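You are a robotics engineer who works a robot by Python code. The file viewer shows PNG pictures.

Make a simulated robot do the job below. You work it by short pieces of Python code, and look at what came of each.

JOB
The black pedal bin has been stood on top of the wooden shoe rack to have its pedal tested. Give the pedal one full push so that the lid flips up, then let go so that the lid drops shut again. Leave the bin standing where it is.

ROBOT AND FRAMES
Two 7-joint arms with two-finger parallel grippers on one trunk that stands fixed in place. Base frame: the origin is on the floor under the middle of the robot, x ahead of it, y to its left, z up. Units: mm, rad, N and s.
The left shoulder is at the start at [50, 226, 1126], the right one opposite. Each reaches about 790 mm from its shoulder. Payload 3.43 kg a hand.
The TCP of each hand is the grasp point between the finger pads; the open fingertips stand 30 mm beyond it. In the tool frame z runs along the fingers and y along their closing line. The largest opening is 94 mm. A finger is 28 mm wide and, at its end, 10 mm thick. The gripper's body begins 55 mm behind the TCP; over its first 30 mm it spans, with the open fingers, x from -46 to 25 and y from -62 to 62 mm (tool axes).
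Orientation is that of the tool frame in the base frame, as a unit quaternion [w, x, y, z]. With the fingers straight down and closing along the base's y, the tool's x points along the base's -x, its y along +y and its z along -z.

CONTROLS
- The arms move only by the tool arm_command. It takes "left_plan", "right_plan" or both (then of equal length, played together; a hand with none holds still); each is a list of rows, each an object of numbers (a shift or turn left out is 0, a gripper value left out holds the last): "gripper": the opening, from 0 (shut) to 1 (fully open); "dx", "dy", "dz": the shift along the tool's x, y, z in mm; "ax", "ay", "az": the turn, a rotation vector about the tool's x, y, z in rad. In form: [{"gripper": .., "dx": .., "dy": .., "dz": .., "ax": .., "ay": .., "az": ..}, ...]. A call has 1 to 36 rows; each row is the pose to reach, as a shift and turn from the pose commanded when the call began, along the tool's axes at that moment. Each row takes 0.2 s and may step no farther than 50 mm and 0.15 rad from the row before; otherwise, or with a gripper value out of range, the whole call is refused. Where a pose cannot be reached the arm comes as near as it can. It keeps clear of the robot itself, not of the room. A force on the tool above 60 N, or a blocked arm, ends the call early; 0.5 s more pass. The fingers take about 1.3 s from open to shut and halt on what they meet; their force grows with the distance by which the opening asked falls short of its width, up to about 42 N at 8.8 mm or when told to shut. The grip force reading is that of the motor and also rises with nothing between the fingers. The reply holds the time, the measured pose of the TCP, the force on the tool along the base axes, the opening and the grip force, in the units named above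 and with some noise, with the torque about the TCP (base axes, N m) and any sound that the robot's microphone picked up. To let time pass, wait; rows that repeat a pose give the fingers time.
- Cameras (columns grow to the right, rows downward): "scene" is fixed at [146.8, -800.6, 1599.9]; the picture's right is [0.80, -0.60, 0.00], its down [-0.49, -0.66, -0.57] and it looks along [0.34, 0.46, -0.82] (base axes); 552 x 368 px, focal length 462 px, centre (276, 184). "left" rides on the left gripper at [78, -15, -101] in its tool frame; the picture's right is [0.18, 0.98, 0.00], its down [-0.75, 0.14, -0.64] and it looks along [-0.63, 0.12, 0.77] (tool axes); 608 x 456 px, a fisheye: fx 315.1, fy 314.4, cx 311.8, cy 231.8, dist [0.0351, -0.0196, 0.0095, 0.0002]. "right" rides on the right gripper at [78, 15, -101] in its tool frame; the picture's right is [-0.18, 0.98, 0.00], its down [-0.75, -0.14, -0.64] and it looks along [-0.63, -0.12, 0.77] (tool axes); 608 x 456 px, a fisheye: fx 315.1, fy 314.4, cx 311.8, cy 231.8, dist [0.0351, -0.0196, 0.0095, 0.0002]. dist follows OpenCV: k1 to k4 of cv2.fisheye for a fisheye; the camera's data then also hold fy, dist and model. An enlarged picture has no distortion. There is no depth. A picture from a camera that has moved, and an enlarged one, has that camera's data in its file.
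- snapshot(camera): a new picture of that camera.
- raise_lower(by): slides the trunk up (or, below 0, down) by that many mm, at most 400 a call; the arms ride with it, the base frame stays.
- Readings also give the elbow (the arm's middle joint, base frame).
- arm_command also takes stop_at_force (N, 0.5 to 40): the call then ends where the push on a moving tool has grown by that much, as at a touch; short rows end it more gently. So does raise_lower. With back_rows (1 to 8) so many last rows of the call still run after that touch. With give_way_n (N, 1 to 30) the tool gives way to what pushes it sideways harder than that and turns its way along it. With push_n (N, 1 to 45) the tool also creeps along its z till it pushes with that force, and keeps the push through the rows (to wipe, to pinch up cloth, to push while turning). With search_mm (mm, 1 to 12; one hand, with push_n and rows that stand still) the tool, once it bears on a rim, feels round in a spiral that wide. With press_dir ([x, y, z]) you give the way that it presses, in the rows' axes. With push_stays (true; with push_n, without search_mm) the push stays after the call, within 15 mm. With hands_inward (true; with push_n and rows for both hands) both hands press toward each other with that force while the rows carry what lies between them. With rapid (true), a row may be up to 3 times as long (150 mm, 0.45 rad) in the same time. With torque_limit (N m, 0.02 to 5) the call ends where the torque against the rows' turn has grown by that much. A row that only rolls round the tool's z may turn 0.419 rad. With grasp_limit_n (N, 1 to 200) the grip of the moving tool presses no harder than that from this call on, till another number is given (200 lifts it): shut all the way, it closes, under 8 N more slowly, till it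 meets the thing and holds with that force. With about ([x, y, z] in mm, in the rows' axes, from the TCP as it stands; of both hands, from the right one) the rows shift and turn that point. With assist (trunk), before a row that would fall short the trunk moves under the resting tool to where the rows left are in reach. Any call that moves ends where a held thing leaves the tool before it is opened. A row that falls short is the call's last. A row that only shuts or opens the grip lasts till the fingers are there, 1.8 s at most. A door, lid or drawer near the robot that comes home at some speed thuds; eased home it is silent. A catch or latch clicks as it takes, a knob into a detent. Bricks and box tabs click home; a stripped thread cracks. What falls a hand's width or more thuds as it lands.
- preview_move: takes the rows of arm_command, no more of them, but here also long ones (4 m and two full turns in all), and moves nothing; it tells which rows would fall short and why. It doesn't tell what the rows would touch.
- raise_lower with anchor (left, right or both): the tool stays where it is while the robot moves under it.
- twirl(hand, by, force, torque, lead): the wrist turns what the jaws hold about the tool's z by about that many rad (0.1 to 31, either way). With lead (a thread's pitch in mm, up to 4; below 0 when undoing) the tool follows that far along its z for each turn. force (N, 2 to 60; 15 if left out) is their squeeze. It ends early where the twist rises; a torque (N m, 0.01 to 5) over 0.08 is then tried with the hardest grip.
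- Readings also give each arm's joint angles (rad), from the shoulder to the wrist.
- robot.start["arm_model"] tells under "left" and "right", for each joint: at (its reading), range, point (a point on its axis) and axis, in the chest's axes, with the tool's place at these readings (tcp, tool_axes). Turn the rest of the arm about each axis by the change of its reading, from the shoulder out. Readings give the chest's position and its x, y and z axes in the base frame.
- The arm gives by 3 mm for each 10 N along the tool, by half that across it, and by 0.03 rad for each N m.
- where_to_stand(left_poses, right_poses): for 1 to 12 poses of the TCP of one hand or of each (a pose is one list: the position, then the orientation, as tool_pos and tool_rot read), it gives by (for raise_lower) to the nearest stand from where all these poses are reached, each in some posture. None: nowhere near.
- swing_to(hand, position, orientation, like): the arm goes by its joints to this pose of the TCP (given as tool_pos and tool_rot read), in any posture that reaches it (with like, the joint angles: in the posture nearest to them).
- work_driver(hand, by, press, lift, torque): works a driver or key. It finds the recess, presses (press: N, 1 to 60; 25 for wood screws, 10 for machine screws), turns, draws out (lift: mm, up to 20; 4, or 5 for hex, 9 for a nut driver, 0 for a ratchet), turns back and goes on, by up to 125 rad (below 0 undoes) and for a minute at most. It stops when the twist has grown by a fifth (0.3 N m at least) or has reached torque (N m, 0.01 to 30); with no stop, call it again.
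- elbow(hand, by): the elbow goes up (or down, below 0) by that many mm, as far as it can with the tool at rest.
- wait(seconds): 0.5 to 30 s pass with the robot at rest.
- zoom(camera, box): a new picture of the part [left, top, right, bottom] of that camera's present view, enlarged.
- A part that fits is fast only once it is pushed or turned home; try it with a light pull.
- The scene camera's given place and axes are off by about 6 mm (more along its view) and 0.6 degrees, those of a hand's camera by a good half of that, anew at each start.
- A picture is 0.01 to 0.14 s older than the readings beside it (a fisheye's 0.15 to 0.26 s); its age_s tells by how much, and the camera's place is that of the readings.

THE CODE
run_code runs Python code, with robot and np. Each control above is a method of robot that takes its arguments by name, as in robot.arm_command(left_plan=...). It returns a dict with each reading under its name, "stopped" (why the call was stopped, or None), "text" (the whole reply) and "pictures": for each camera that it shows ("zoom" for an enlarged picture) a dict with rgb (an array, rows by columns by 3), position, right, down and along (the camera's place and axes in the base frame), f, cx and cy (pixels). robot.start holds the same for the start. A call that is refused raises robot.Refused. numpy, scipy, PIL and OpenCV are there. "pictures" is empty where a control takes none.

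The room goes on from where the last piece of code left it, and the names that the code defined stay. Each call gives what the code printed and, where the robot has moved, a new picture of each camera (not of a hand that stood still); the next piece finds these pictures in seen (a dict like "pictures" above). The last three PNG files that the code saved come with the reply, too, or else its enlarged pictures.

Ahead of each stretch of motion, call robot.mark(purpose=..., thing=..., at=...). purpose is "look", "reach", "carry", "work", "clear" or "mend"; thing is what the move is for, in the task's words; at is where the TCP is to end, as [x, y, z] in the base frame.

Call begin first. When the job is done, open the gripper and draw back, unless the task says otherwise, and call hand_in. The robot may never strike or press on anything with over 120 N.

Request:
begin()

```text
The code runs in /workdir/runs/start0.
clock: 0.0
left_tool_pos: [438.5, -81.5, 1022.7]
left_tool_rot: [-0.001, 0.0, 1.0, 0.0]
left_ft_force: [-0.3, 0.2, 0.2]
left_wrist_torque: [0.0, 0.01, 0.02]
left_finger_gap: 94.1
left_finger_force: 0.1
left_joint angles: [1.658, -0.04, -1.395, 1.285, -1.534, 1.761, -1.805]
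left_elbow: [351.8, 194.4, 1156.4]
right_tool_pos: [276.5, -383.7, 1057.7]
right_tool_rot: [0.001, 0.0, 1.0, 0.001]
right_ft_force: [-0.3, 0.1, -1.1]
right_wrist_torque: [0.03, 0.0, 0.01]
right_finger_gap: 93.8
right_finger_force: 0.0
right_joint angles: [0.459, 2.072, -0.26, 2.22, 2.073, -1.491, 0.447]
right_elbow: [4.3, -493.7, 1260.3]
trunk travel left (down, up): [-153.0, 113.0]
chest position: [-1.2, 1.4, 1125.6]
chest axes: [[1.0, 0.0004, 0.0], [-0.0004, 1.0, 0.0], [0.0, 0.0, 1.0]]
at 0 s; pictures: scene, right, left
```

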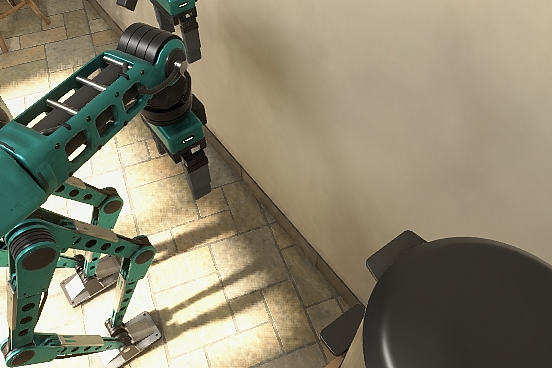

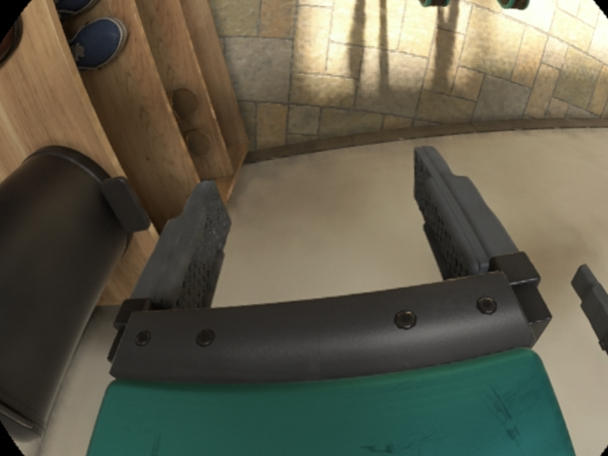

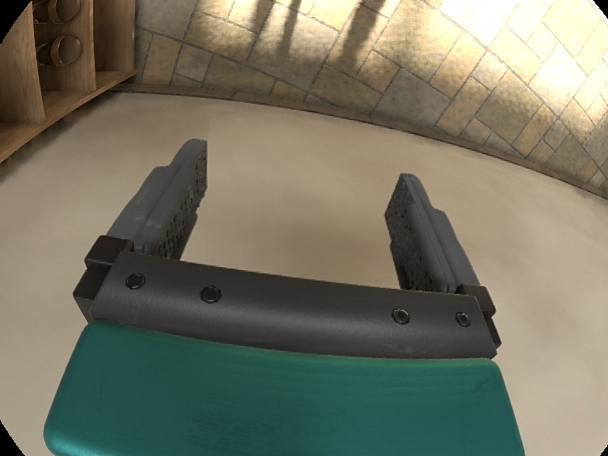

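```python
from PIL import Image
print(robot.start.keys())
for k,p in robot.start['pictures'].items():
    print(k,{a:b for a,b in p.items() if a!='rgb'})
print(robot.start['arm_model'])
z=robot.zoom(camera='scene',box=[300,200,552,368])
Image.fromarray(z['pictures']['zoom']['rgb']).save('a.png')
z2=robot.zoom(camera='right',box=[0,100,240,300])
Image.fromarray(z2['pictures']['zoom']['rgb']).save('b.png')
print({a:b for a,b in z2['pictures']['zoom'].items() if a!='rgb'})
Image.fromarray(robot.start['pictures']['right']['rgb']).resize((1216,912),Image.LANCZOS).save('c.png')
```

```text
dict_keys(['stopped', 'text', 'clock', 'left_tool_pos', 'left_tool_rot', 'left_ft_force', 'left_wrist_torque', 'left_finger_gap', 'left_finger_force', 'left_joint angles', 'left_elbow', 'right_tool_pos', 'right_tool_rot', 'right_ft_force', 'right_wrist_torque', 'right_finger_gap', 'right_finger_force', 'right_joint angles', 'right_elbow', 'trunk travel left (down, up)', 'chest position', 'chest axes', 'pictures', 'arm_model'])
scene {'position': array([ 146.8, -800.6, 1599.9]), 'right': array([ 0.803, -0.596,  0.   ]), 'down': array([-0.4905, -0.6609, -0.5681]), 'along': array([ 0.3385,  0.4562, -0.823 ]), 'f': 461.9, 'cx': 276.0, 'cy': 184.0, 'age_s': 0.051}
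right {'position': array([ 202.6, -368.9, 1158.3]), 'right': array([1.829e-01, 9.831e-01, 1.000e-04]), 'down': array([ 0.7537, -0.1403,  0.642 ]), 'along': array([ 0.6313, -0.1173, -0.7666]), 'f': 315.1, 'cx': 311.8, 'cy': 231.8, 'fy': 314.4, 'dist': array([ 0.0351, -0.0196,  0.0095,  0.0002]), 'model': 'fisheye', 'age_s': 0.228}
left {'position': array([ 360.5,  -96.7, 1123.2]), 'right': array([-1.862e-01,  9.825e-01, -6.000e-04]), 'down': array([0.7533, 0.1433, 0.6419]), 'along': array([ 0.6308,  0.1191, -0.7668]), 'f': 315.1, 'cx': 311.8, 'cy': 231.8, 'fy': 314.4, 'dist': array([ 0.0351, -0.0196,  0.0095,  0.0002]), 'model': 'fisheye', 'age_s': 0.216}
{'left': {'at': [1.65859, -0.04049, -1.39487, 1.28509, -1.53414, 1.76034, -1.8045], 'range': [[-1.15192, 2.96706], [-0.40143, 2.56563], [-2.56563, 2.56563], [0.03491, 2.51327], [-2.86234, 2.86234], [-2.00713, 2.00713], [-3.00197, 3.00197]], 'point': [[50.0, 161.2, 0.0], [50.0, 225.6, 0.0], [140.7, 221.9, 8.0], [351.3, 193.7, 30.0], [392.1, 108.6, 48.5], [437.6, -82.4, 86.2], [437.6, -82.4, 31.2]], 'axis': [[0.0, -1.0, 0.0], [-0.0877, 0.0, 0.9961], [-0.9953, 0.0404, -0.0876], [0.0793, -0.1748, -0.9814], [-0.2277, 0.9553, -0.1885], [0.9727, 0.2319, 0.0], [0.0, 0.0001, 1.0]], 'slides': [False, False, False, False, False, False, False], 'tcp': [437.6, -82.4, -103.8], 'tool_axes': [[-1.0, -0.0004, 0.0], [-0.0004, 1.0, -0.0001], [0.0, -0.0001, -1.0]]}, 'right': {'at': [0.45972, 2.07205, -0.26058, 2.22041, 2.07258, -1.49034, 0.44715], 'range': [[-1.15192, 2.96706], [-0.40143, 2.56563], [-2.56563, 2.56563], [0.03491, 2.51327], [-2.86234, 2.86234], [-2.00713, 2.00713], [-3.00197, 3.00197]], 'point': [[50.0, -161.2, 0.0], [50.0, -225.6, 0.0], [30.6, -305.5, 39.2], [4.6, -494.5, 135.3], [97.4, -469.4, 137.4], [277.0, -383.0, 121.3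], [277.0, -383.1, 66.3]], 'axis': [[0.0, -1.0, 0.0], [-0.8962, 0.0, -0.4437], [-0.2132, -0.877, 0.4306], [-0.145, 0.4643, 0.8737], [0.8984, 0.4318, -0.0803], [0.4332, -0.9013, 0.0003], [0.0001, -0.0002, -1.0]], 'slides': [False, False, False, False, False, False, False], 'tcp': [277.0, -383.1, -68.7], 'tool_axes': [[-1.0, -0.0009, -0.0001], [-0.0009, 1.0, -0.0002], [0.0001, -0.0002, -1.0]]}}
{'position': array([ 202.6, -368.9, 1158.3]), 'right': array([1.829e-01, 9.831e-01, 1.000e-04]), 'down': array([ 0.7537, -0.1403,  0.642 ]), 'along': array([ 0.6313, -0.1173, -0.7666]), 'f': 448.1, 'cx': 711.9, 'cy': 381.8, 'age_s': 0.228}
at 0 s; pictures: a.png, b.png, c.png
```

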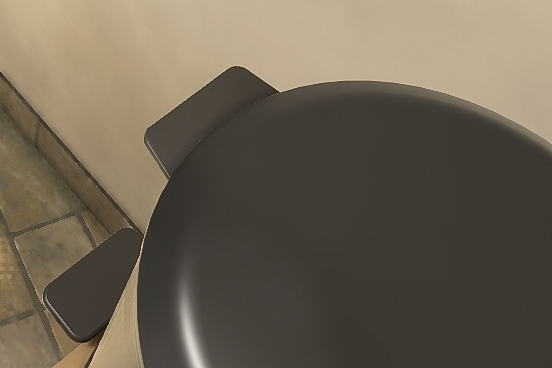

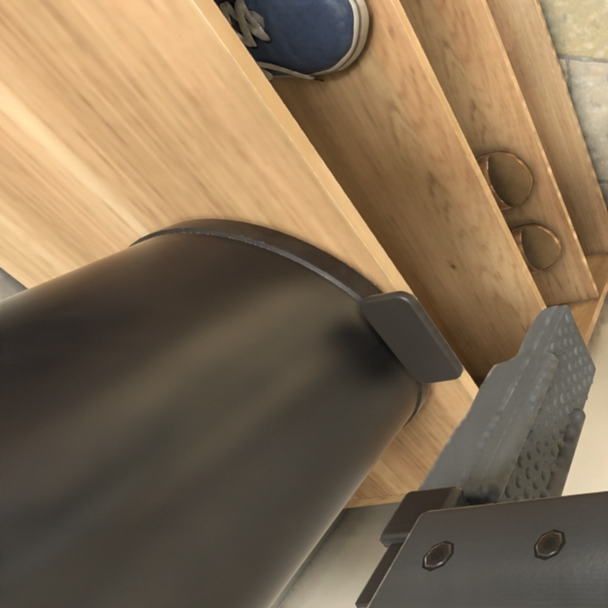

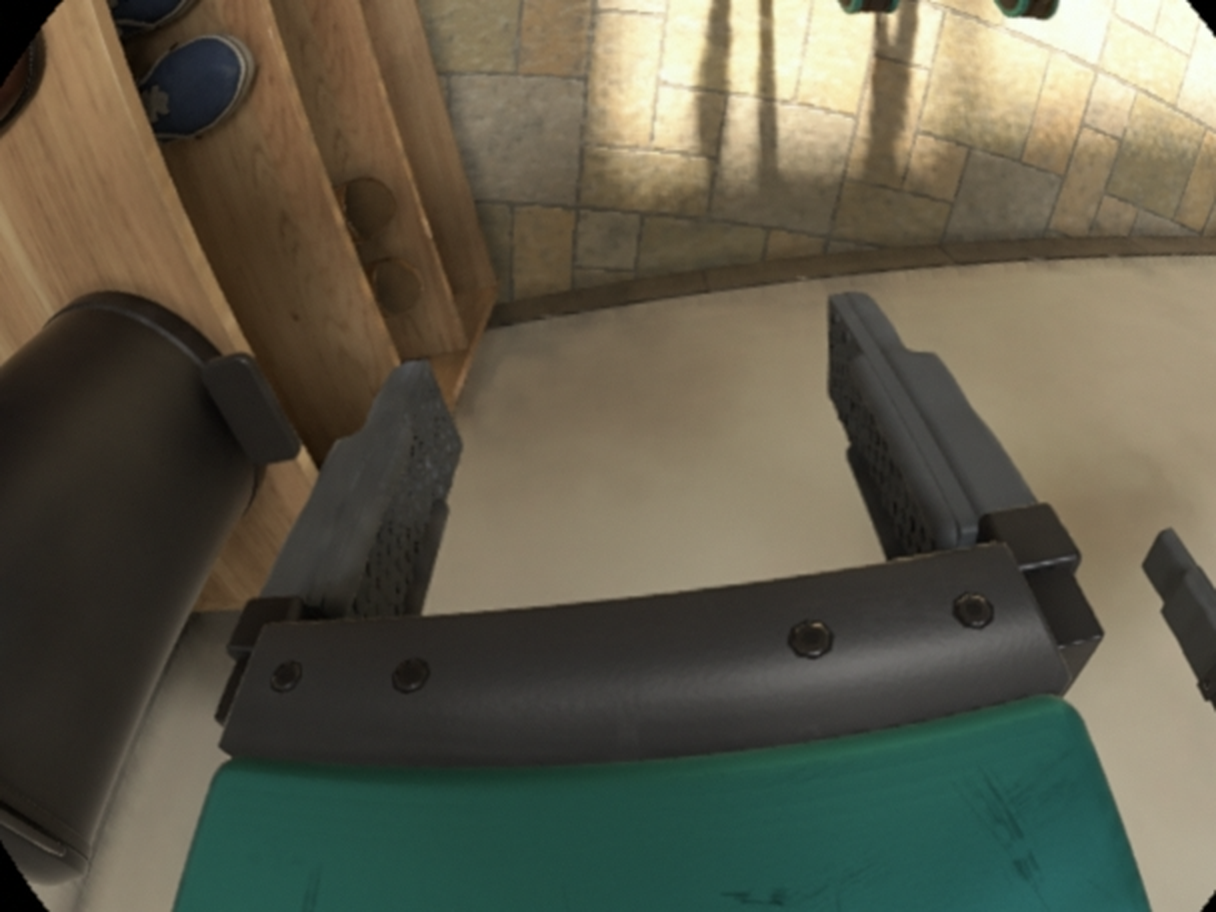

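```python
zs=robot.zoom(camera='scene',box=[300,288,420,368])['pictures']['zoom']
Image.fromarray(zs['rgb']).resize((1104,736),Image.LANCZOS).save('a.png')
zr=robot.zoom(camera='right',box=[80,160,170,250])['pictures']['zoom']
Image.fromarray(zr['rgb']).save('b.png')
zl=robot.zoom(camera='right',box=[0,330,130,456])['pictures']['zoom']
Image.fromarray(zl['rgb']).save('c.png')
for z in (zs,zr,zl): print(z['rgb'].shape,{a:b for a,b in z.items() if a!='rgb'})
```

```text
(368, 552, 3) {'position': array([ 146.8, -800.6, 1599.9]), 'right': array([ 0.803, -0.596,  0.   ]), 'down': array([-0.4905, -0.6609, -0.5681]), 'along': array([ 0.3385,  0.4562, -0.823 ]), 'f': 2124.9, 'cx': -110.4, 'cy': -478.4, 'age_s': 0.051}
(608, 608, 3) {'position': array([ 202.6, -368.9, 1158.3]), 'right': array([1.829e-01, 9.831e-01, 1.000e-04]), 'down': array([ 0.7537, -0.1403,  0.642 ]), 'along': array([ 0.6313, -0.1173, -0.7666]), 'f': 1432.5, 'cx': 1295.8, 'cy': 455.2, 'age_s': 0.228}
(608, 608, 3) {'position': array([ 202.6, -368.9, 1158.3]), 'right': array([1.829e-01, 9.831e-01, 1.000e-04]), 'down': array([ 0.7537, -0.1403,  0.642 ]), 'along': array([ 0.6313, -0.1173, -0.7666]), 'f': 340.8, 'cx': 730.7, 'cy': -123.0, 'age_s': 0.228}
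at 0 s; pictures: a.png, b.png, c.png
```

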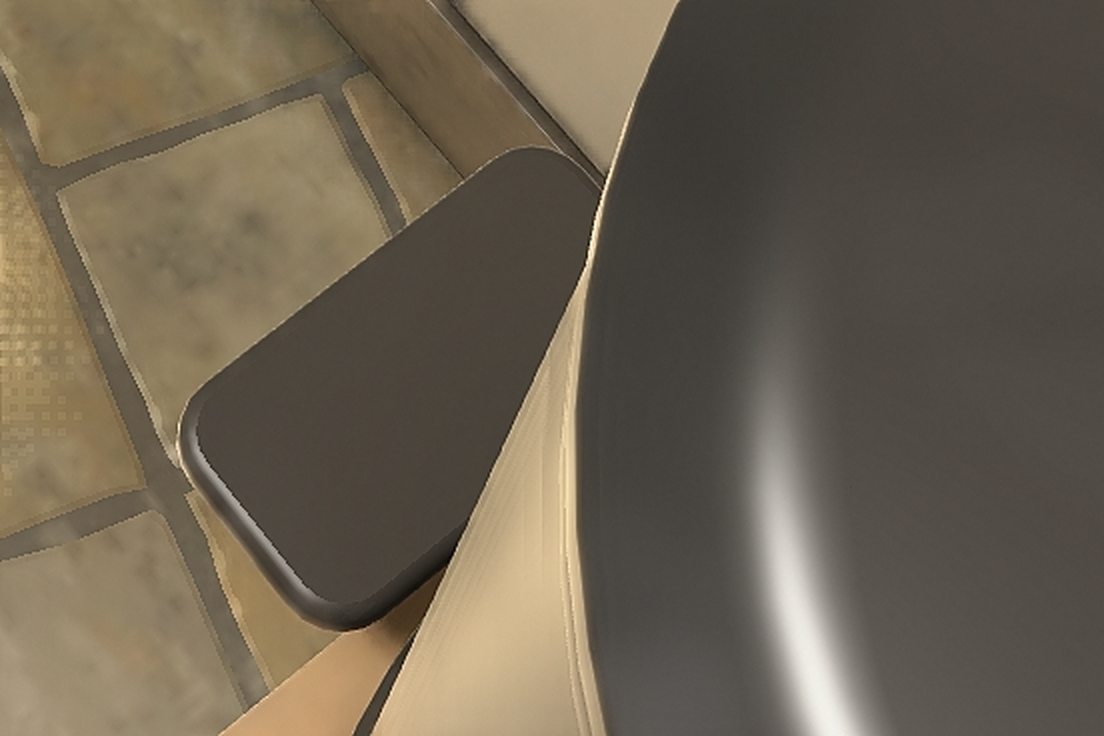

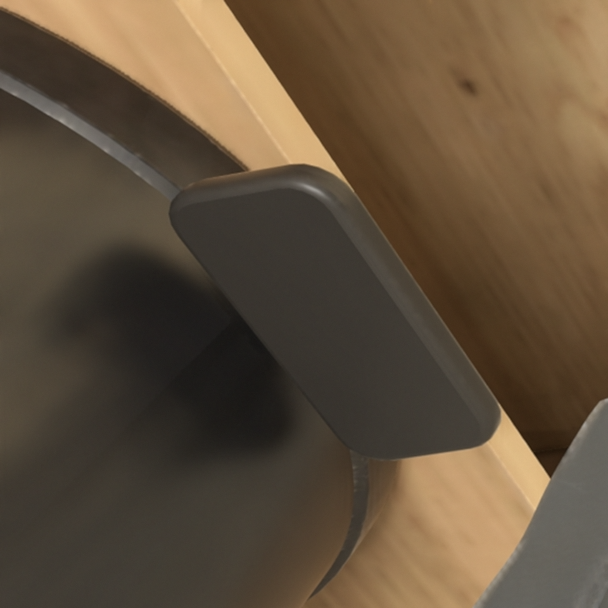

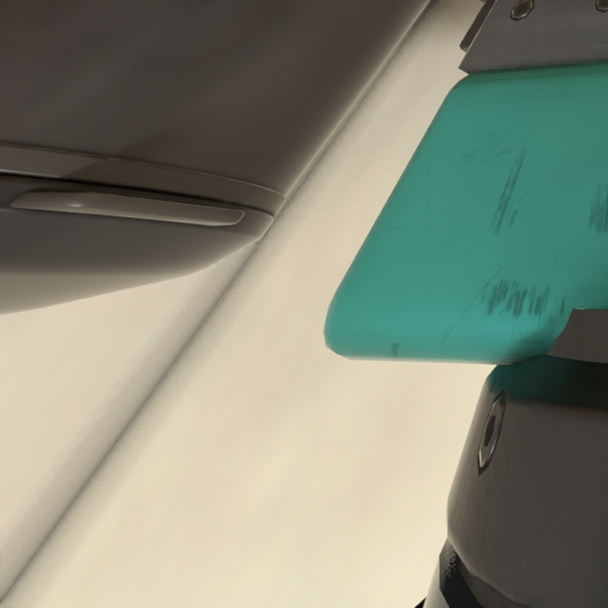

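```python
import cv2
def ray(p,u,v):
    if p.get('model')=='fisheye':
        K=np.array([[p['f'],0,p['cx']],[0,p['fy'],p['cy']],[0,0,1.]])
        x,y=(u-p['cx'])/p['f'],(v-p['cy'])/p['fy']
        td=np.hypot(x,y); t=td; k=p['dist']
        for i in range(30): t=td/(1+k[0]*t**2+k[1]*t**4+k[2]*t**6+k[3]*t**8)
        d=np.sin(t)*(x*p['right']+y*p['down'])/max(td,1e-9)+np.cos(t)*p['along']
    else:
        d=(u-p['cx'])/p['f']*p['right']+(v-p['cy'])/p['f']*p['down']+p['along']
    return np.array(p['position'],float),d/np.linalg.norm(d)
def tri(*rays):
    A=np.zeros((3,3));b=np.zeros(3)
    for o,d in rays:
        M=np.eye(3)-np.outer(d,d);A+=M;b+=M@o
    X=np.linalg.solve(A,b)
    return X.round(1),[round(float(np.linalg.norm(np.cross(X-o,d))),1) for o,d in rays]
def onz(r,z):
    o,d=r;return (o+d*(z-o[2])/d[2]).round(1)
def proj(p,X):
    d=np.array(X,float)-p['position'];x,y,z=d@p['right'],d@p['down'],d@p['along']
    if p.get('model')=='fisheye':
        r=np.hypot(x,y);t=np.arctan2(r,z);k=p['dist'];td=t*(1+k[0]*t**2+k[1]*t**4+k[2]*t**6+k[3]*t**8)
        return p['cx']+p['f']*td*x/r,p['cy']+p['fy']*td*y/r
    return p['cx']+p['f']*x/z,p['cy']+p['f']*y/z
for n,s,r in [('front-x',(178,418),(312,182)),('back-x',(333,627),(165,207)),('front+x',(537,128),(495,440))]:
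    print(n,tri(ray(zs,s[0]/2,s[1]/2),ray(zr,*r)))
za=z['pictures']['zoom'] if 'pictures' in z else None
za=robot.zoom(camera='scene',box=[300,200,552,368])['pictures']['zoom']
for n,s,r in [('tab-x',(143,135),(35,198)),('tab+x',(238,63),(245,215))]:
    print(n,tri(ray(za,*s),ray(zl,*r)))
```

```text
front-x (array([ 341.2, -657.3,  823.7]), [2.3, 2.3])
back-x (array([ 340.7, -701.5,  822.5]), [1.7, 1.7])
front+x (array([ 430. , -656.2,  824.5]), [2.3, 2.3])
tab-x (array([ 346.3, -688.1, 1138.4]), [7.0, 7.0])
tab+x (array([ 419.5, -685.5, 1135.1]), [3.3, 3.3])
at 0 s; pictures: 007_zoom.png
```

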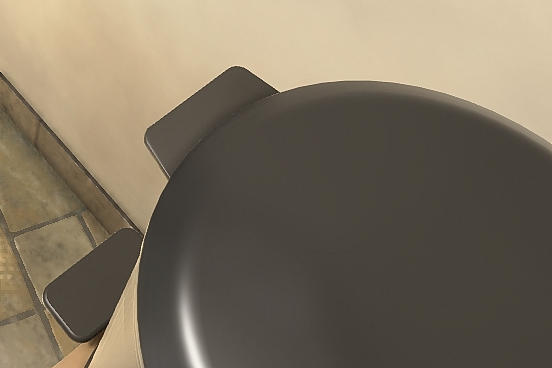

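```python
P=robot.start['pictures']
def circ(pts):
    pts=np.array(pts)[:,:2];A=np.c_[2*pts,np.ones(len(pts))];s=np.linalg.lstsq(A,(pts**2).sum(1),rcond=None)[0]
    return s[:2].round(1),round(float(np.sqrt(s[2]+s[0]**2+s[1]**2)),1)
lid=[(143,366),(138,300),(143,240),(170,178),(215,125),(280,92),(350,80),(420,87),(490,110),(550,144)]
for zz in (1120,1137): print(zz,circ([onz(ray(za,*p),zz) for p in lid]))
zb=z2['pictures']['zoom']
base=[(135,241),(165,226),(210,219),(260,227),(310,245),(350,267),(380,290)]
for zz in (760,770,780,790,800): 
    print(zz,circ([onz(ray(zb,*p),zz) for p in base]+[onz(ray(zb,428,400),zz)]),'edge',onz(ray(zb,215,0),zz),onz(ray(zb,478,386),zz),'scene edge',onz(ray(zs,110,367),zz),onz(ray(zs,168,316),zz))
print('wall',[onz(ray(P['scene'],*p),0) for p in [(345,312),(245,183),(200,130)]])
print('wall',[onz(ray(P['right'],*p),0) for p in [(248,163),(400,140),(600,127)]])
print('rack end',onz(ray(zb,350,506),780),onz(ray(zb,400,503),780))
```

```text
1120 (array([ 397.4, -829.5]), 130.5)
1137 (array([ 388.5, -828.5]), 125.9)
760 (array([ 396.4, -863.4]), 137.6) edge [ 137.8 -698.7  760. ] [ 486.9 -699.7  760. ] scene edge [ 328.3 -695.4  760. ] [ 358.  -694.3  760. ]
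770 (array([ 391.5, -850.9]), 134.1) edge [ 139.4 -690.5  770. ] [ 479.7 -691.4  770. ] scene edge [ 326.1 -696.6  770. ] [ 355.5 -695.6  770. ]
780 (array([ 386.6, -838.6]), 130.7) edge [ 141.1 -682.2  780. ] [ 472.6 -683.1  780. ] scene edge [ 323.9 -697.9  780. ] [ 353.  -696.8  780. ]
790 (array([ 381.7, -826.1]), 127.2) edge [ 142.7 -673.9  790. ] [ 465.5 -674.8  790. ] scene edge [ 321.8 -699.1  790. ] [ 350.4 -698.1  790. ]
800 (array([ 376.9, -813.8]), 123.8) edge [ 144.3 -665.6  800. ] [ 458.3 -666.5  800. ] scene edge [ 319.6 -700.4  800. ] [ 347.9 -699.4  800. ]
wall [array([ 673.1, -500.3,    0. ]), array([703. , 168.2,   0. ]), array([704.5, 534.9,   0. ])]
wall [array([ 741.4, -738. ,    0. ]), array([ 747.7, -110.1,    0. ]), array([752.4, 974.1,   0. ])]
rack end [ 647.6 -979.4  780. ] [ 654.1 -904.5  780. ]
at 0 s; pictures: none, as the robot has not moved
```

```python
from scipy.spatial.transform import Rotation as Rot
def Rq(q): return Rot.from_quat([q[1],q[2],q[3],q[0]])
cur_p=np.array(robot.start['right_tool_pos'],float);cur_R=Rq(robot.start['right_tool_rot'])
a=np.radians(30)
Rt=Rot.from_matrix(np.array([[-1,0,0],[0,np.cos(a),-np.sin(a)],[0,-np.sin(a),-np.cos(a)]]).T)
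def row(p,R,p0,R0,g=None):
    d=R0.inv().apply(np.array(p)-p0);w=(R0.inv()*R).as_rotvec()
    r=dict(dx=float(d[0]),dy=float(d[1]),dz=float(d[2]),ax=float(w[0]),ay=float(w[1]),az=float(w[2]))
    if g is not None:r['gripper']=float(g)
    return r
hover=np.array([385,-662,880.]);ctrl=np.array([378,-635,975.])
N=16;plan=[]
w=(cur_R.inv()*Rt).as_rotvec()
for i in range(1,N+1):
    t=i/N;s=3*t*t-2*t**3
    p=(1-s)**2*cur_p+2*s*(1-s)*ctrl+s*s*hover
    plan.append(row(p,cur_R*Rot.from_rotvec(w*s),cur_p,cur_R,0))
D=np.array([[0,0,0]]+[[r['dx'],r['dy'],r['dz']] for r in plan]);print(np.linalg.norm(np.diff(D,axis=0),axis=1).round())
print(robot.preview_move(right_plan=plan+[row([385,-662,805],Rt,cur_p,cur_R)])['text'])
```

```text
[ 6. 18. 26. 33. 36. 37. 37. 34. 31. 27. 22. 18. 14. 10.  6.  2.]
every row is in reach
at 0 s; pictures: scene
```

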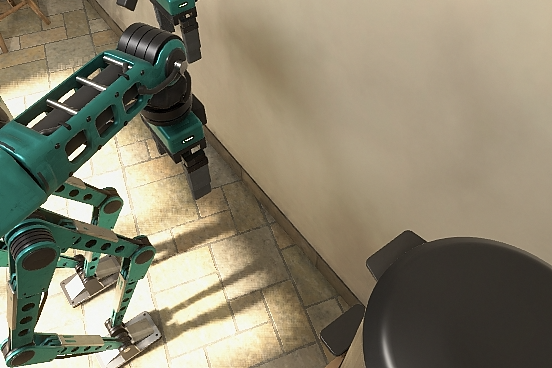

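```python
robot.mark(purpose='reach',thing='pedal of the black pedal bin',at=hover.tolist())
r=robot.arm_command(right_plan=plan)
print(r['text'])
zs2=robot.zoom(camera='scene',box=[270,248,450,368])['pictures']['zoom']
Image.fromarray(zs2['rgb']).resize((1104,736),Image.LANCZOS).save('a.png')
zr2=robot.zoom(camera='right',box=[200,50,440,290])['pictures']['zoom']
Image.fromarray(zr2['rgb']).save('b.png')
```

```text
clock: 3.7
left_tool_pos: [438.4, -81.5, 1022.7]
left_tool_rot: [-0.001, 0.0, 1.0, 0.0]
left_ft_force: [-0.4, -0.2, 0.1]
left_wrist_torque: [-0.03, 0.0, -0.03]
left_finger_gap: 94.1
left_finger_force: 0.0
left_joint angles: [1.66, -0.04, -1.395, 1.285, -1.532, 1.763, -1.805]
left_elbow: [350.2, 194.2, 1156.2]
right_tool_pos: [385.6, -661.4, 879.0]
right_tool_rot: [-0.002, -0.001, 0.966, -0.26]
right_ft_force: [-0.2, 0.2, 0.1]
right_wrist_torque: [0.01, 0.06, 0.0]
right_finger_gap: 0.1
right_finger_force: 29.0
right_joint angles: [-0.744, 1.908, 0.15, 1.388, 1.368, -1.045, 0.173]
right_elbow: [134.4, -509.3, 1190.5]
right joints allow a turn about the tool's z of: [2.793, -3.142]
trunk travel left (down, up): [-153.0, 113.0]
chest position: [0.6, -0.1, 1125.4]
chest axes: [[1.0, 0.0, 0.0001], [0.0, 1.0, 0.0001], [-0.0001, -0.0001, 1.0]]
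at 4 s; pictures: scene, right, a.png, b.png
```

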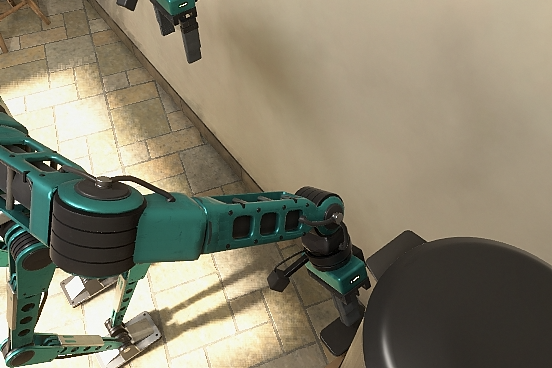

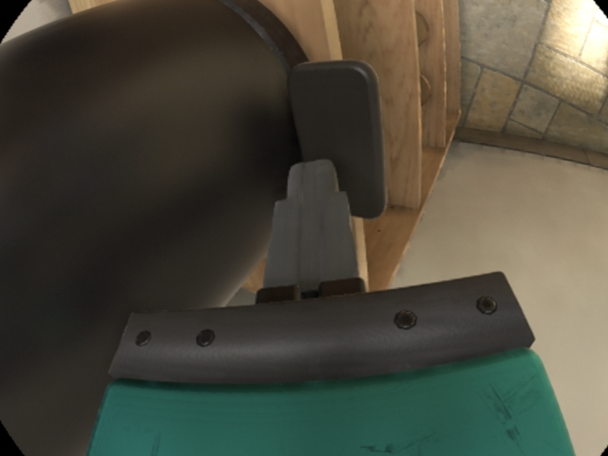

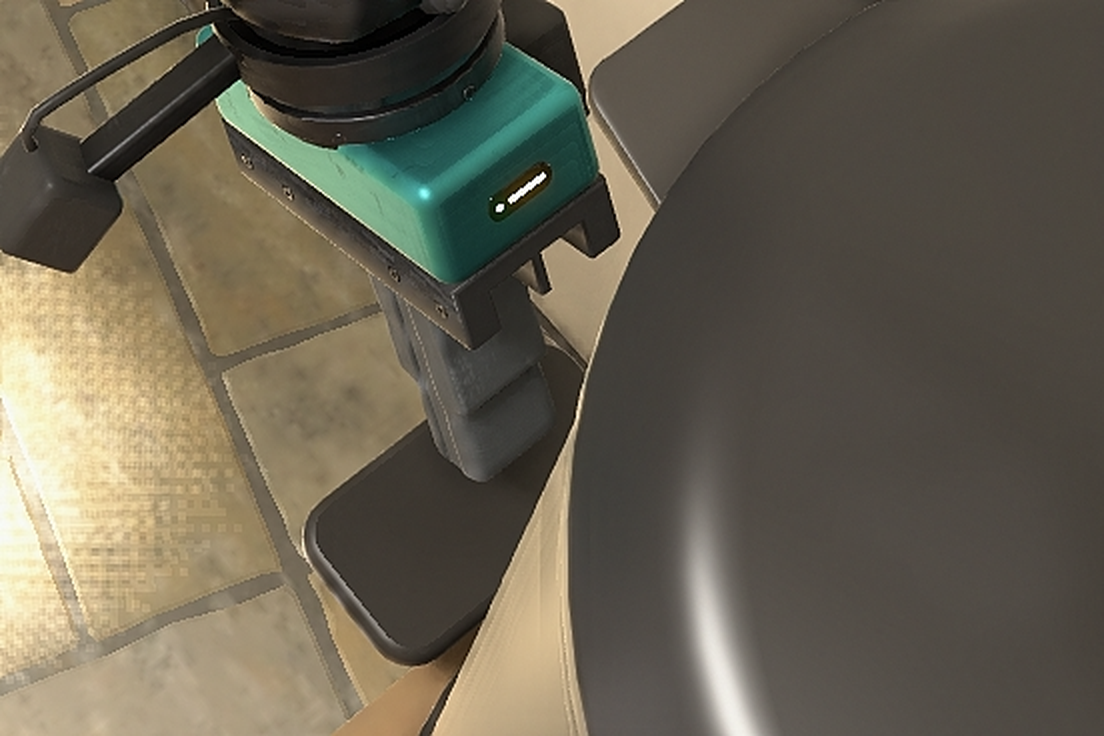

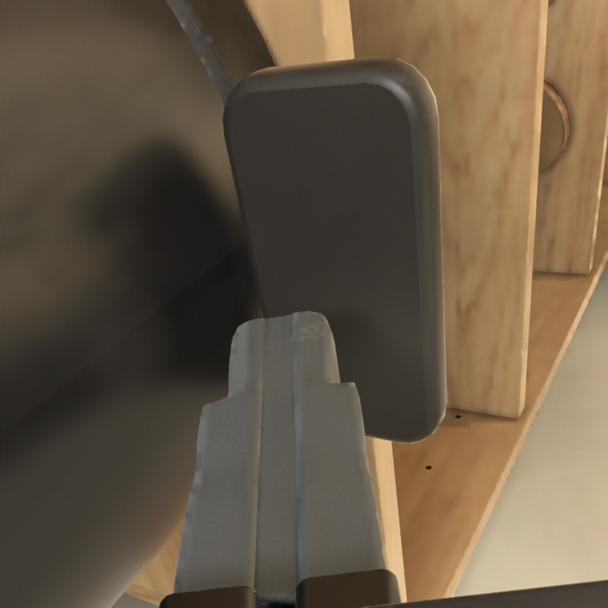

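```python
for n,s,r1,r2 in [('front-x',(178,418),(312,182),(412,80)),('back-x',(333,627),(165,207),(221,96)),('front+x',(537,128),(495,440),(430,446))]:
    print(n,tri(ray(zs,s[0]/2,s[1]/2),ray(zr,*r1),ray(zr2,*r2)),tri(ray(zr,*r1),ray(zr2,*r2)))
for zz in (760,765,770,775,780,785,790):
    print(zz,onz(ray(zr2,320,10),zz),onz(ray(zr2,378,550),zz),onz(ray(zr,178,5),zz),onz(ray(zr,530,505),zz))
print(proj(zr2,np.array(r['right_tool_pos'])+Rq(r['right_tool_rot']).apply([14,0,30])))
print(tri(ray(zr2,282,316),ray(zs2,455/2,465/2)))
```

```text
front-x (array([ 340.3, -656.4,  823.2]), [3.3, 1.6, 2.5]) (array([ 336.7, -652.4,  829.1]), [0.1, 0.1])
back-x (array([ 339.9, -701.3,  822.2]), [2.5, 0.9, 1.6]) (array([ 337.5, -697.8,  826. ]), [0.0, 0.0])
front+x (array([ 430. , -656.1,  823.2]), [2.8, 1.9, 1.4]) (array([ 425.9, -654.2,  826.3]), [0.3, 0.3])
760 [ 332.5 -706.7  760. ] [ 556.  -711.5  760. ] [ 306.1 -714.5  760. ] [ 502.1 -715.5  760. ]
765 [ 331.9 -704.   765. ] [ 549.8 -708.7  765. ] [ 304.8 -710.2  765. ] [ 498.4 -711.2  765. ]
770 [ 331.3 -701.3  770. ] [ 543.6 -705.9  770. ] [ 303.5 -705.8  770. ] [ 494.6 -706.8  770. ]
775 [ 330.7 -698.6  775. ] [ 537.5 -703.1  775. ] [ 302.2 -701.5  775. ] [ 490.8 -702.5  775. ]
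780 [ 330.1 -695.9  780. ] [ 531.3 -700.2  780. ] [ 300.9 -697.2  780. ] [ 487.1 -698.1  780. ]
785 [ 329.5 -693.2  785. ] [ 525.1 -697.4  785. ] [ 299.6 -692.8  785. ] [ 483.3 -693.8  785. ]
790 [ 328.9 -690.5  790. ] [ 518.9 -694.6  790. ] [ 298.3 -688.5  790. ] [ 479.6 -689.4  790. ]
(np.float64(271.1469132835501), np.float64(304.0366206094765))
(array([ 376.8, -674.9,  852.1]), [1.9, 1.9])
at 4 s; pictures: none, as the robot has not moved
```

```python
def down_rows(ds,dy=None):
    return [row(np.array([0,0 if dy is None else dy[i],-d]),Rt,np.zeros(3),Rt) for i,d in enumerate(ds)]
robot.mark(purpose='work',thing='pedal of the black pedal bin',at=[385,-662,818])
ds=[5,10,15,20]+list(np.arange(22.5,64,2.25))
r=robot.arm_command(right_plan=down_rows(ds),stop_at_force=20)
print(r['stopped']);print('\n'.join(l for l in r['text'].split('\n') if not l.startswith('left')))
zr3=robot.zoom(camera='right',box=[200,50,440,290])['pictures']['zoom']
Image.fromarray(zr3['rgb']).save('b.png')
```

```text
None
clock: 8.7
right_tool_pos: [385.7, -662.5, 824.5]
right_tool_rot: [-0.001, 0.001, 0.964, -0.266]
right_ft_force: [-2.3, -3.6, 15.6]
right_wrist_torque: [-0.28, 0.1, 0.0]
right_finger_gap: 0.1
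right_finger_force: 29.7
right_joint angles: [-1.042, 1.977, 0.23, 1.307, 1.395, -0.878, 0.269]
right_elbow: [169.8, -502.1, 1169.6]
right joints allow a turn about the tool's z of: [2.618, -3.142]
trunk travel left (down, up): [-153.0, 113.0]
chest position: [-1.6, 0.9, 1125.0]
chest axes: [[1.0, 0.0, 0.0013], [0.0, 1.0, -0.0015], [-0.0013, 0.0015, 1.0]]
heard: click
at 9 s; pictures: scene, right, b.png
```

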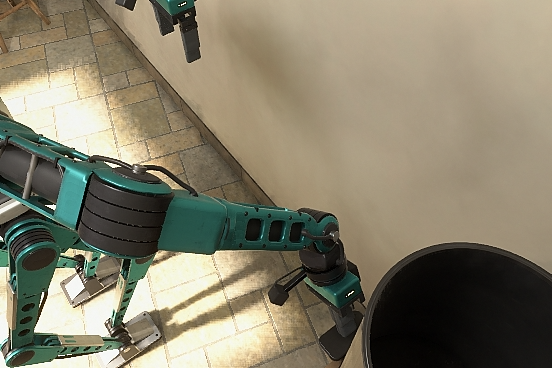

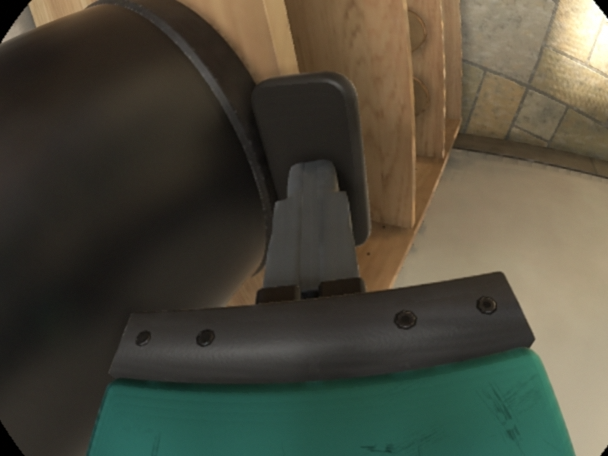

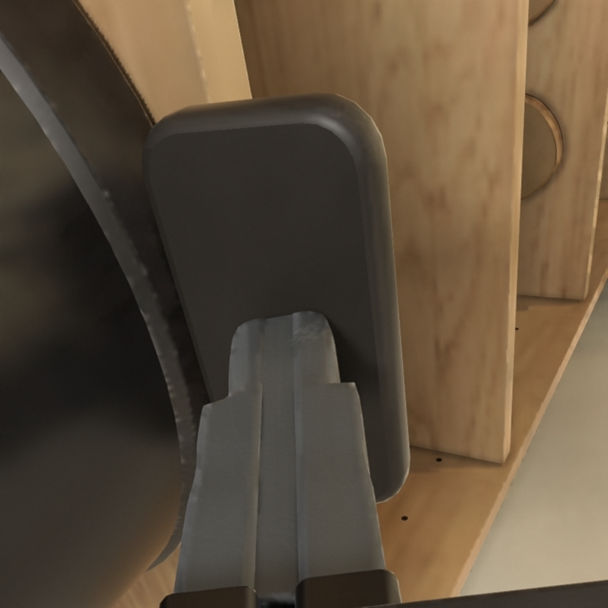

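```python
zs3=robot.zoom(camera='scene',box=[300,288,420,368])['pictures']['zoom']
Image.fromarray(zs3['rgb']).resize((1104,736),Image.LANCZOS).save('a.png')
zs4=robot.zoom(camera='scene',box=[300,200,552,368])['pictures']['zoom']
Image.fromarray(zs4['rgb']).save('b.png')
for zz in (792,796,800): print(zz,onz(ray(zr3,352,118),zz),onz(ray(zr3,143,141),zz))
print('base before',onz(ray(zr2,243,0),780),onz(ray(zr2,275,65),780),'now',onz(ray(zr3,97,0),780),onz(ray(zr3,130,65),780),onz(ray(zr3,154,122),780))
```

```text
792 [ 339.  -656.9  792. ] [ 341.1 -704.8  792. ]
796 [ 337.9 -654.8  796. ] [ 340. -701.  796.]
800 [ 336.9 -652.7  800. ] [ 338.8 -697.1  800. ]
base before [ 325.4 -718.1  780. ] [ 341.  -711.7  780. ] now [ 317.6 -717.5  780. ] [ 329.5 -713.7  780. ] [ 340.7 -711.5  780. ]
at 9 s; pictures: a.png, b.png
```

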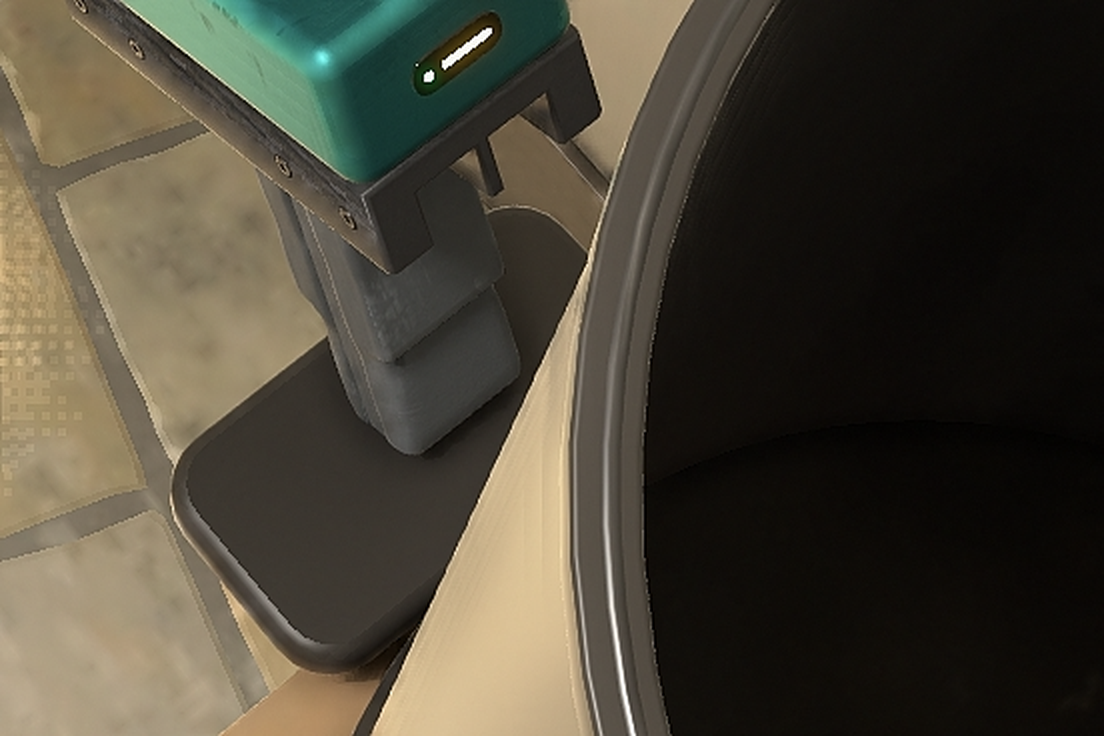

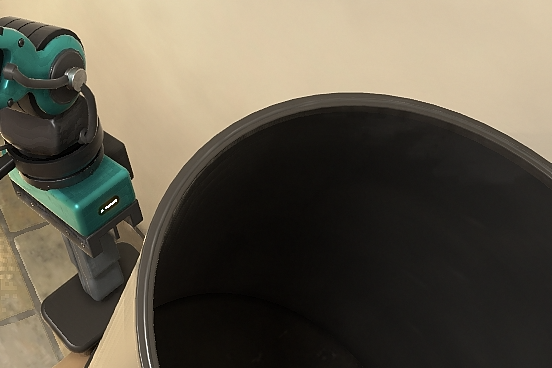

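```python
robot.mark(purpose='work',thing='pedal of the black pedal bin',at=[385,-662,821])
r=robot.arm_command(right_plan=down_rows([1.5,3,4]),stop_at_force=9)
print(r['stopped']);print('\n'.join(l for l in r['text'].split('\n') if not l.startswith('left')))
zs5=robot.zoom(camera='scene',box=[300,288,420,368])['pictures']['zoom']
Image.fromarray(zs5['rgb']).resize((1104,736),Image.LANCZOS).save('a.png')
```

```text
None
clock: 9.7
right_tool_pos: [385.8, -662.7, 823.8]
right_tool_rot: [0.0, 0.0, 0.964, -0.266]
right_ft_force: [-4.9, -2.5, 21.0]
right_wrist_torque: [-0.23, 0.16, -0.04]
right_finger_gap: 0.1
right_finger_force: 29.6
right_joint angles: [-1.049, 1.979, 0.232, 1.304, 1.395, -0.874, 0.271]
right_elbow: [170.1, -501.9, 1168.6]
right joints allow a turn about the tool's z of: [2.618, -3.142]
trunk travel left (down, up): [-153.0, 113.0]
chest position: [-1.9, 1.3, 1125.0]
chest axes: [[1.0, 0.0, 0.0017], [0.0, 1.0, -0.0021], [-0.0017, 0.0021, 1.0]]
at 10 s; pictures: scene, a.png
```

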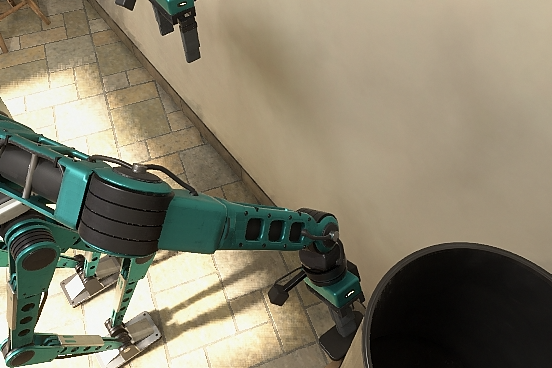

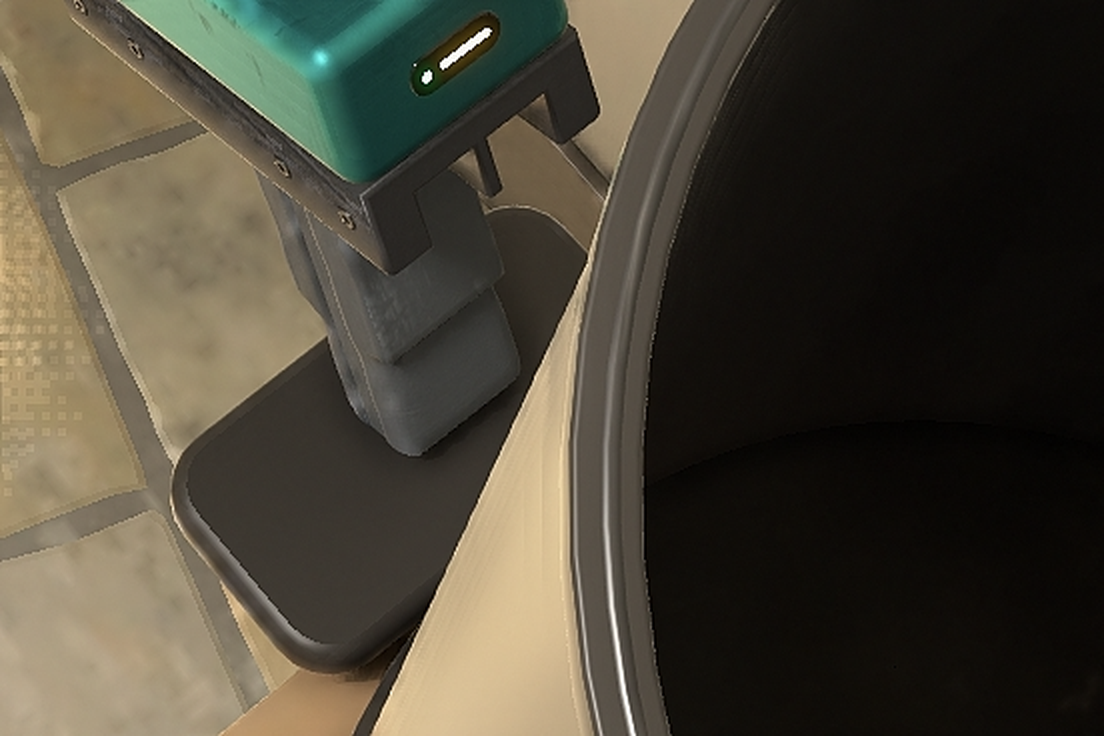

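```python
pts=[(0,0,6),(0,0,14),(0,0,23),(0,0,32),(0,0,42),(0,1,54),(0,8,69),(0,22,85),(0,42,101),(0,64,116),(0,85,128),(0,102,138),(0,114,144),(0,120,147)]
plan=[row(np.array(p,float),Rt,np.zeros(3),Rt,0 if i<8 else 1) for i,p in enumerate(pts)]
robot.mark(purpose='clear',thing='pedal of the black pedal bin',at=[385,-542,960])
r=robot.arm_command(right_plan=plan)
print(r['stopped']);print('\n'.join(l for l in r['text'].split('\n') if not l.startswith('left')))
zs6=robot.zoom(camera='scene',box=[300,200,552,368])['pictures']['zoom']
Image.fromarray(np.hstack([za['rgb'],zs6['rgb']])).save('a.png')
```

```text
None
clock: 12.9
right_tool_pos: [385.6, -541.6, 958.8]
right_tool_rot: [0.001, 0.0, 0.966, -0.26]
right_ft_force: [0.1, 0.2, -0.3]
right_wrist_torque: [-0.01, 0.0, 0.01]
right_finger_gap: 93.9
right_finger_force: 0.0
right_joint angles: [-0.405, 1.984, 0.098, 1.81, 1.37, -1.361, 0.44]
right_elbow: [118.9, -502.4, 1229.2]
right joints allow a turn about the tool's z of: [2.618, -3.316]
trunk travel left (down, up): [-153.0, 113.0]
chest position: [-0.5, -0.1, 1126.9]
chest axes: [[1.0, 0.0, 0.0], [0.0, 1.0, 0.0], [0.0, 0.0, 1.0]]
heard: thud
at 13 s; pictures: scene, right, a.png
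```

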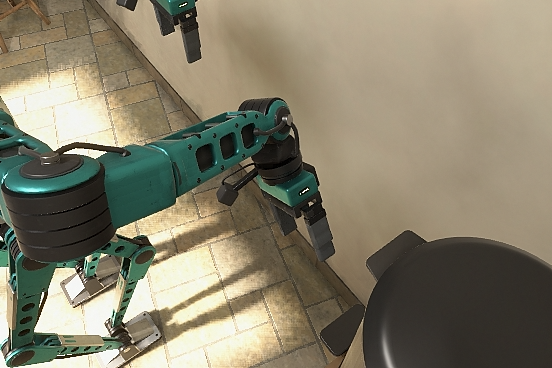

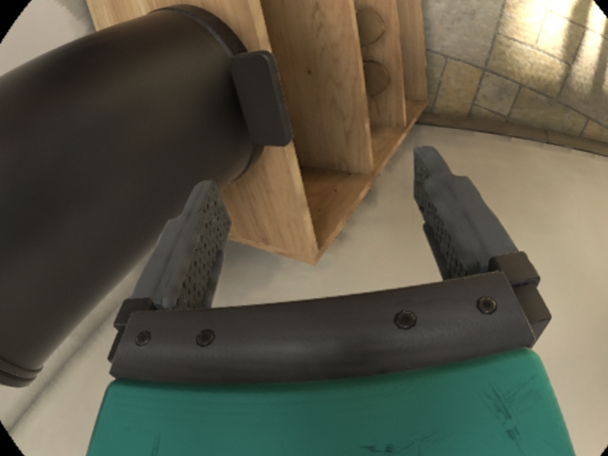

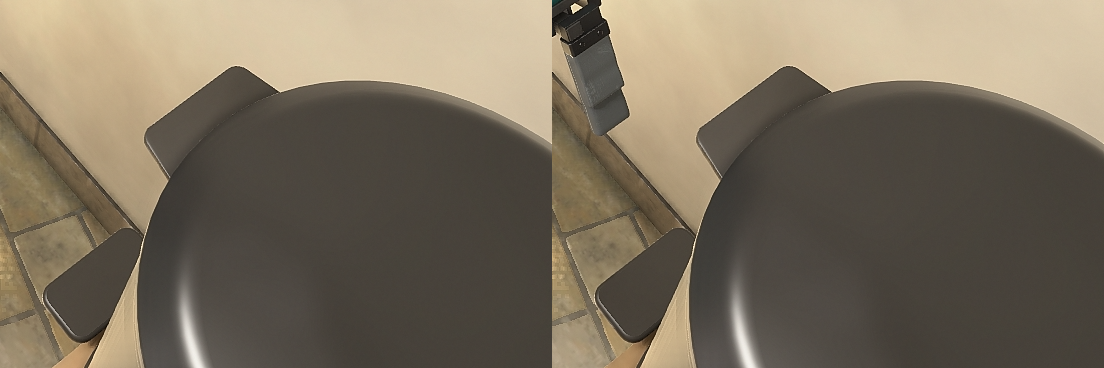

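Request:
hand_in()

```text
Handed in.
```

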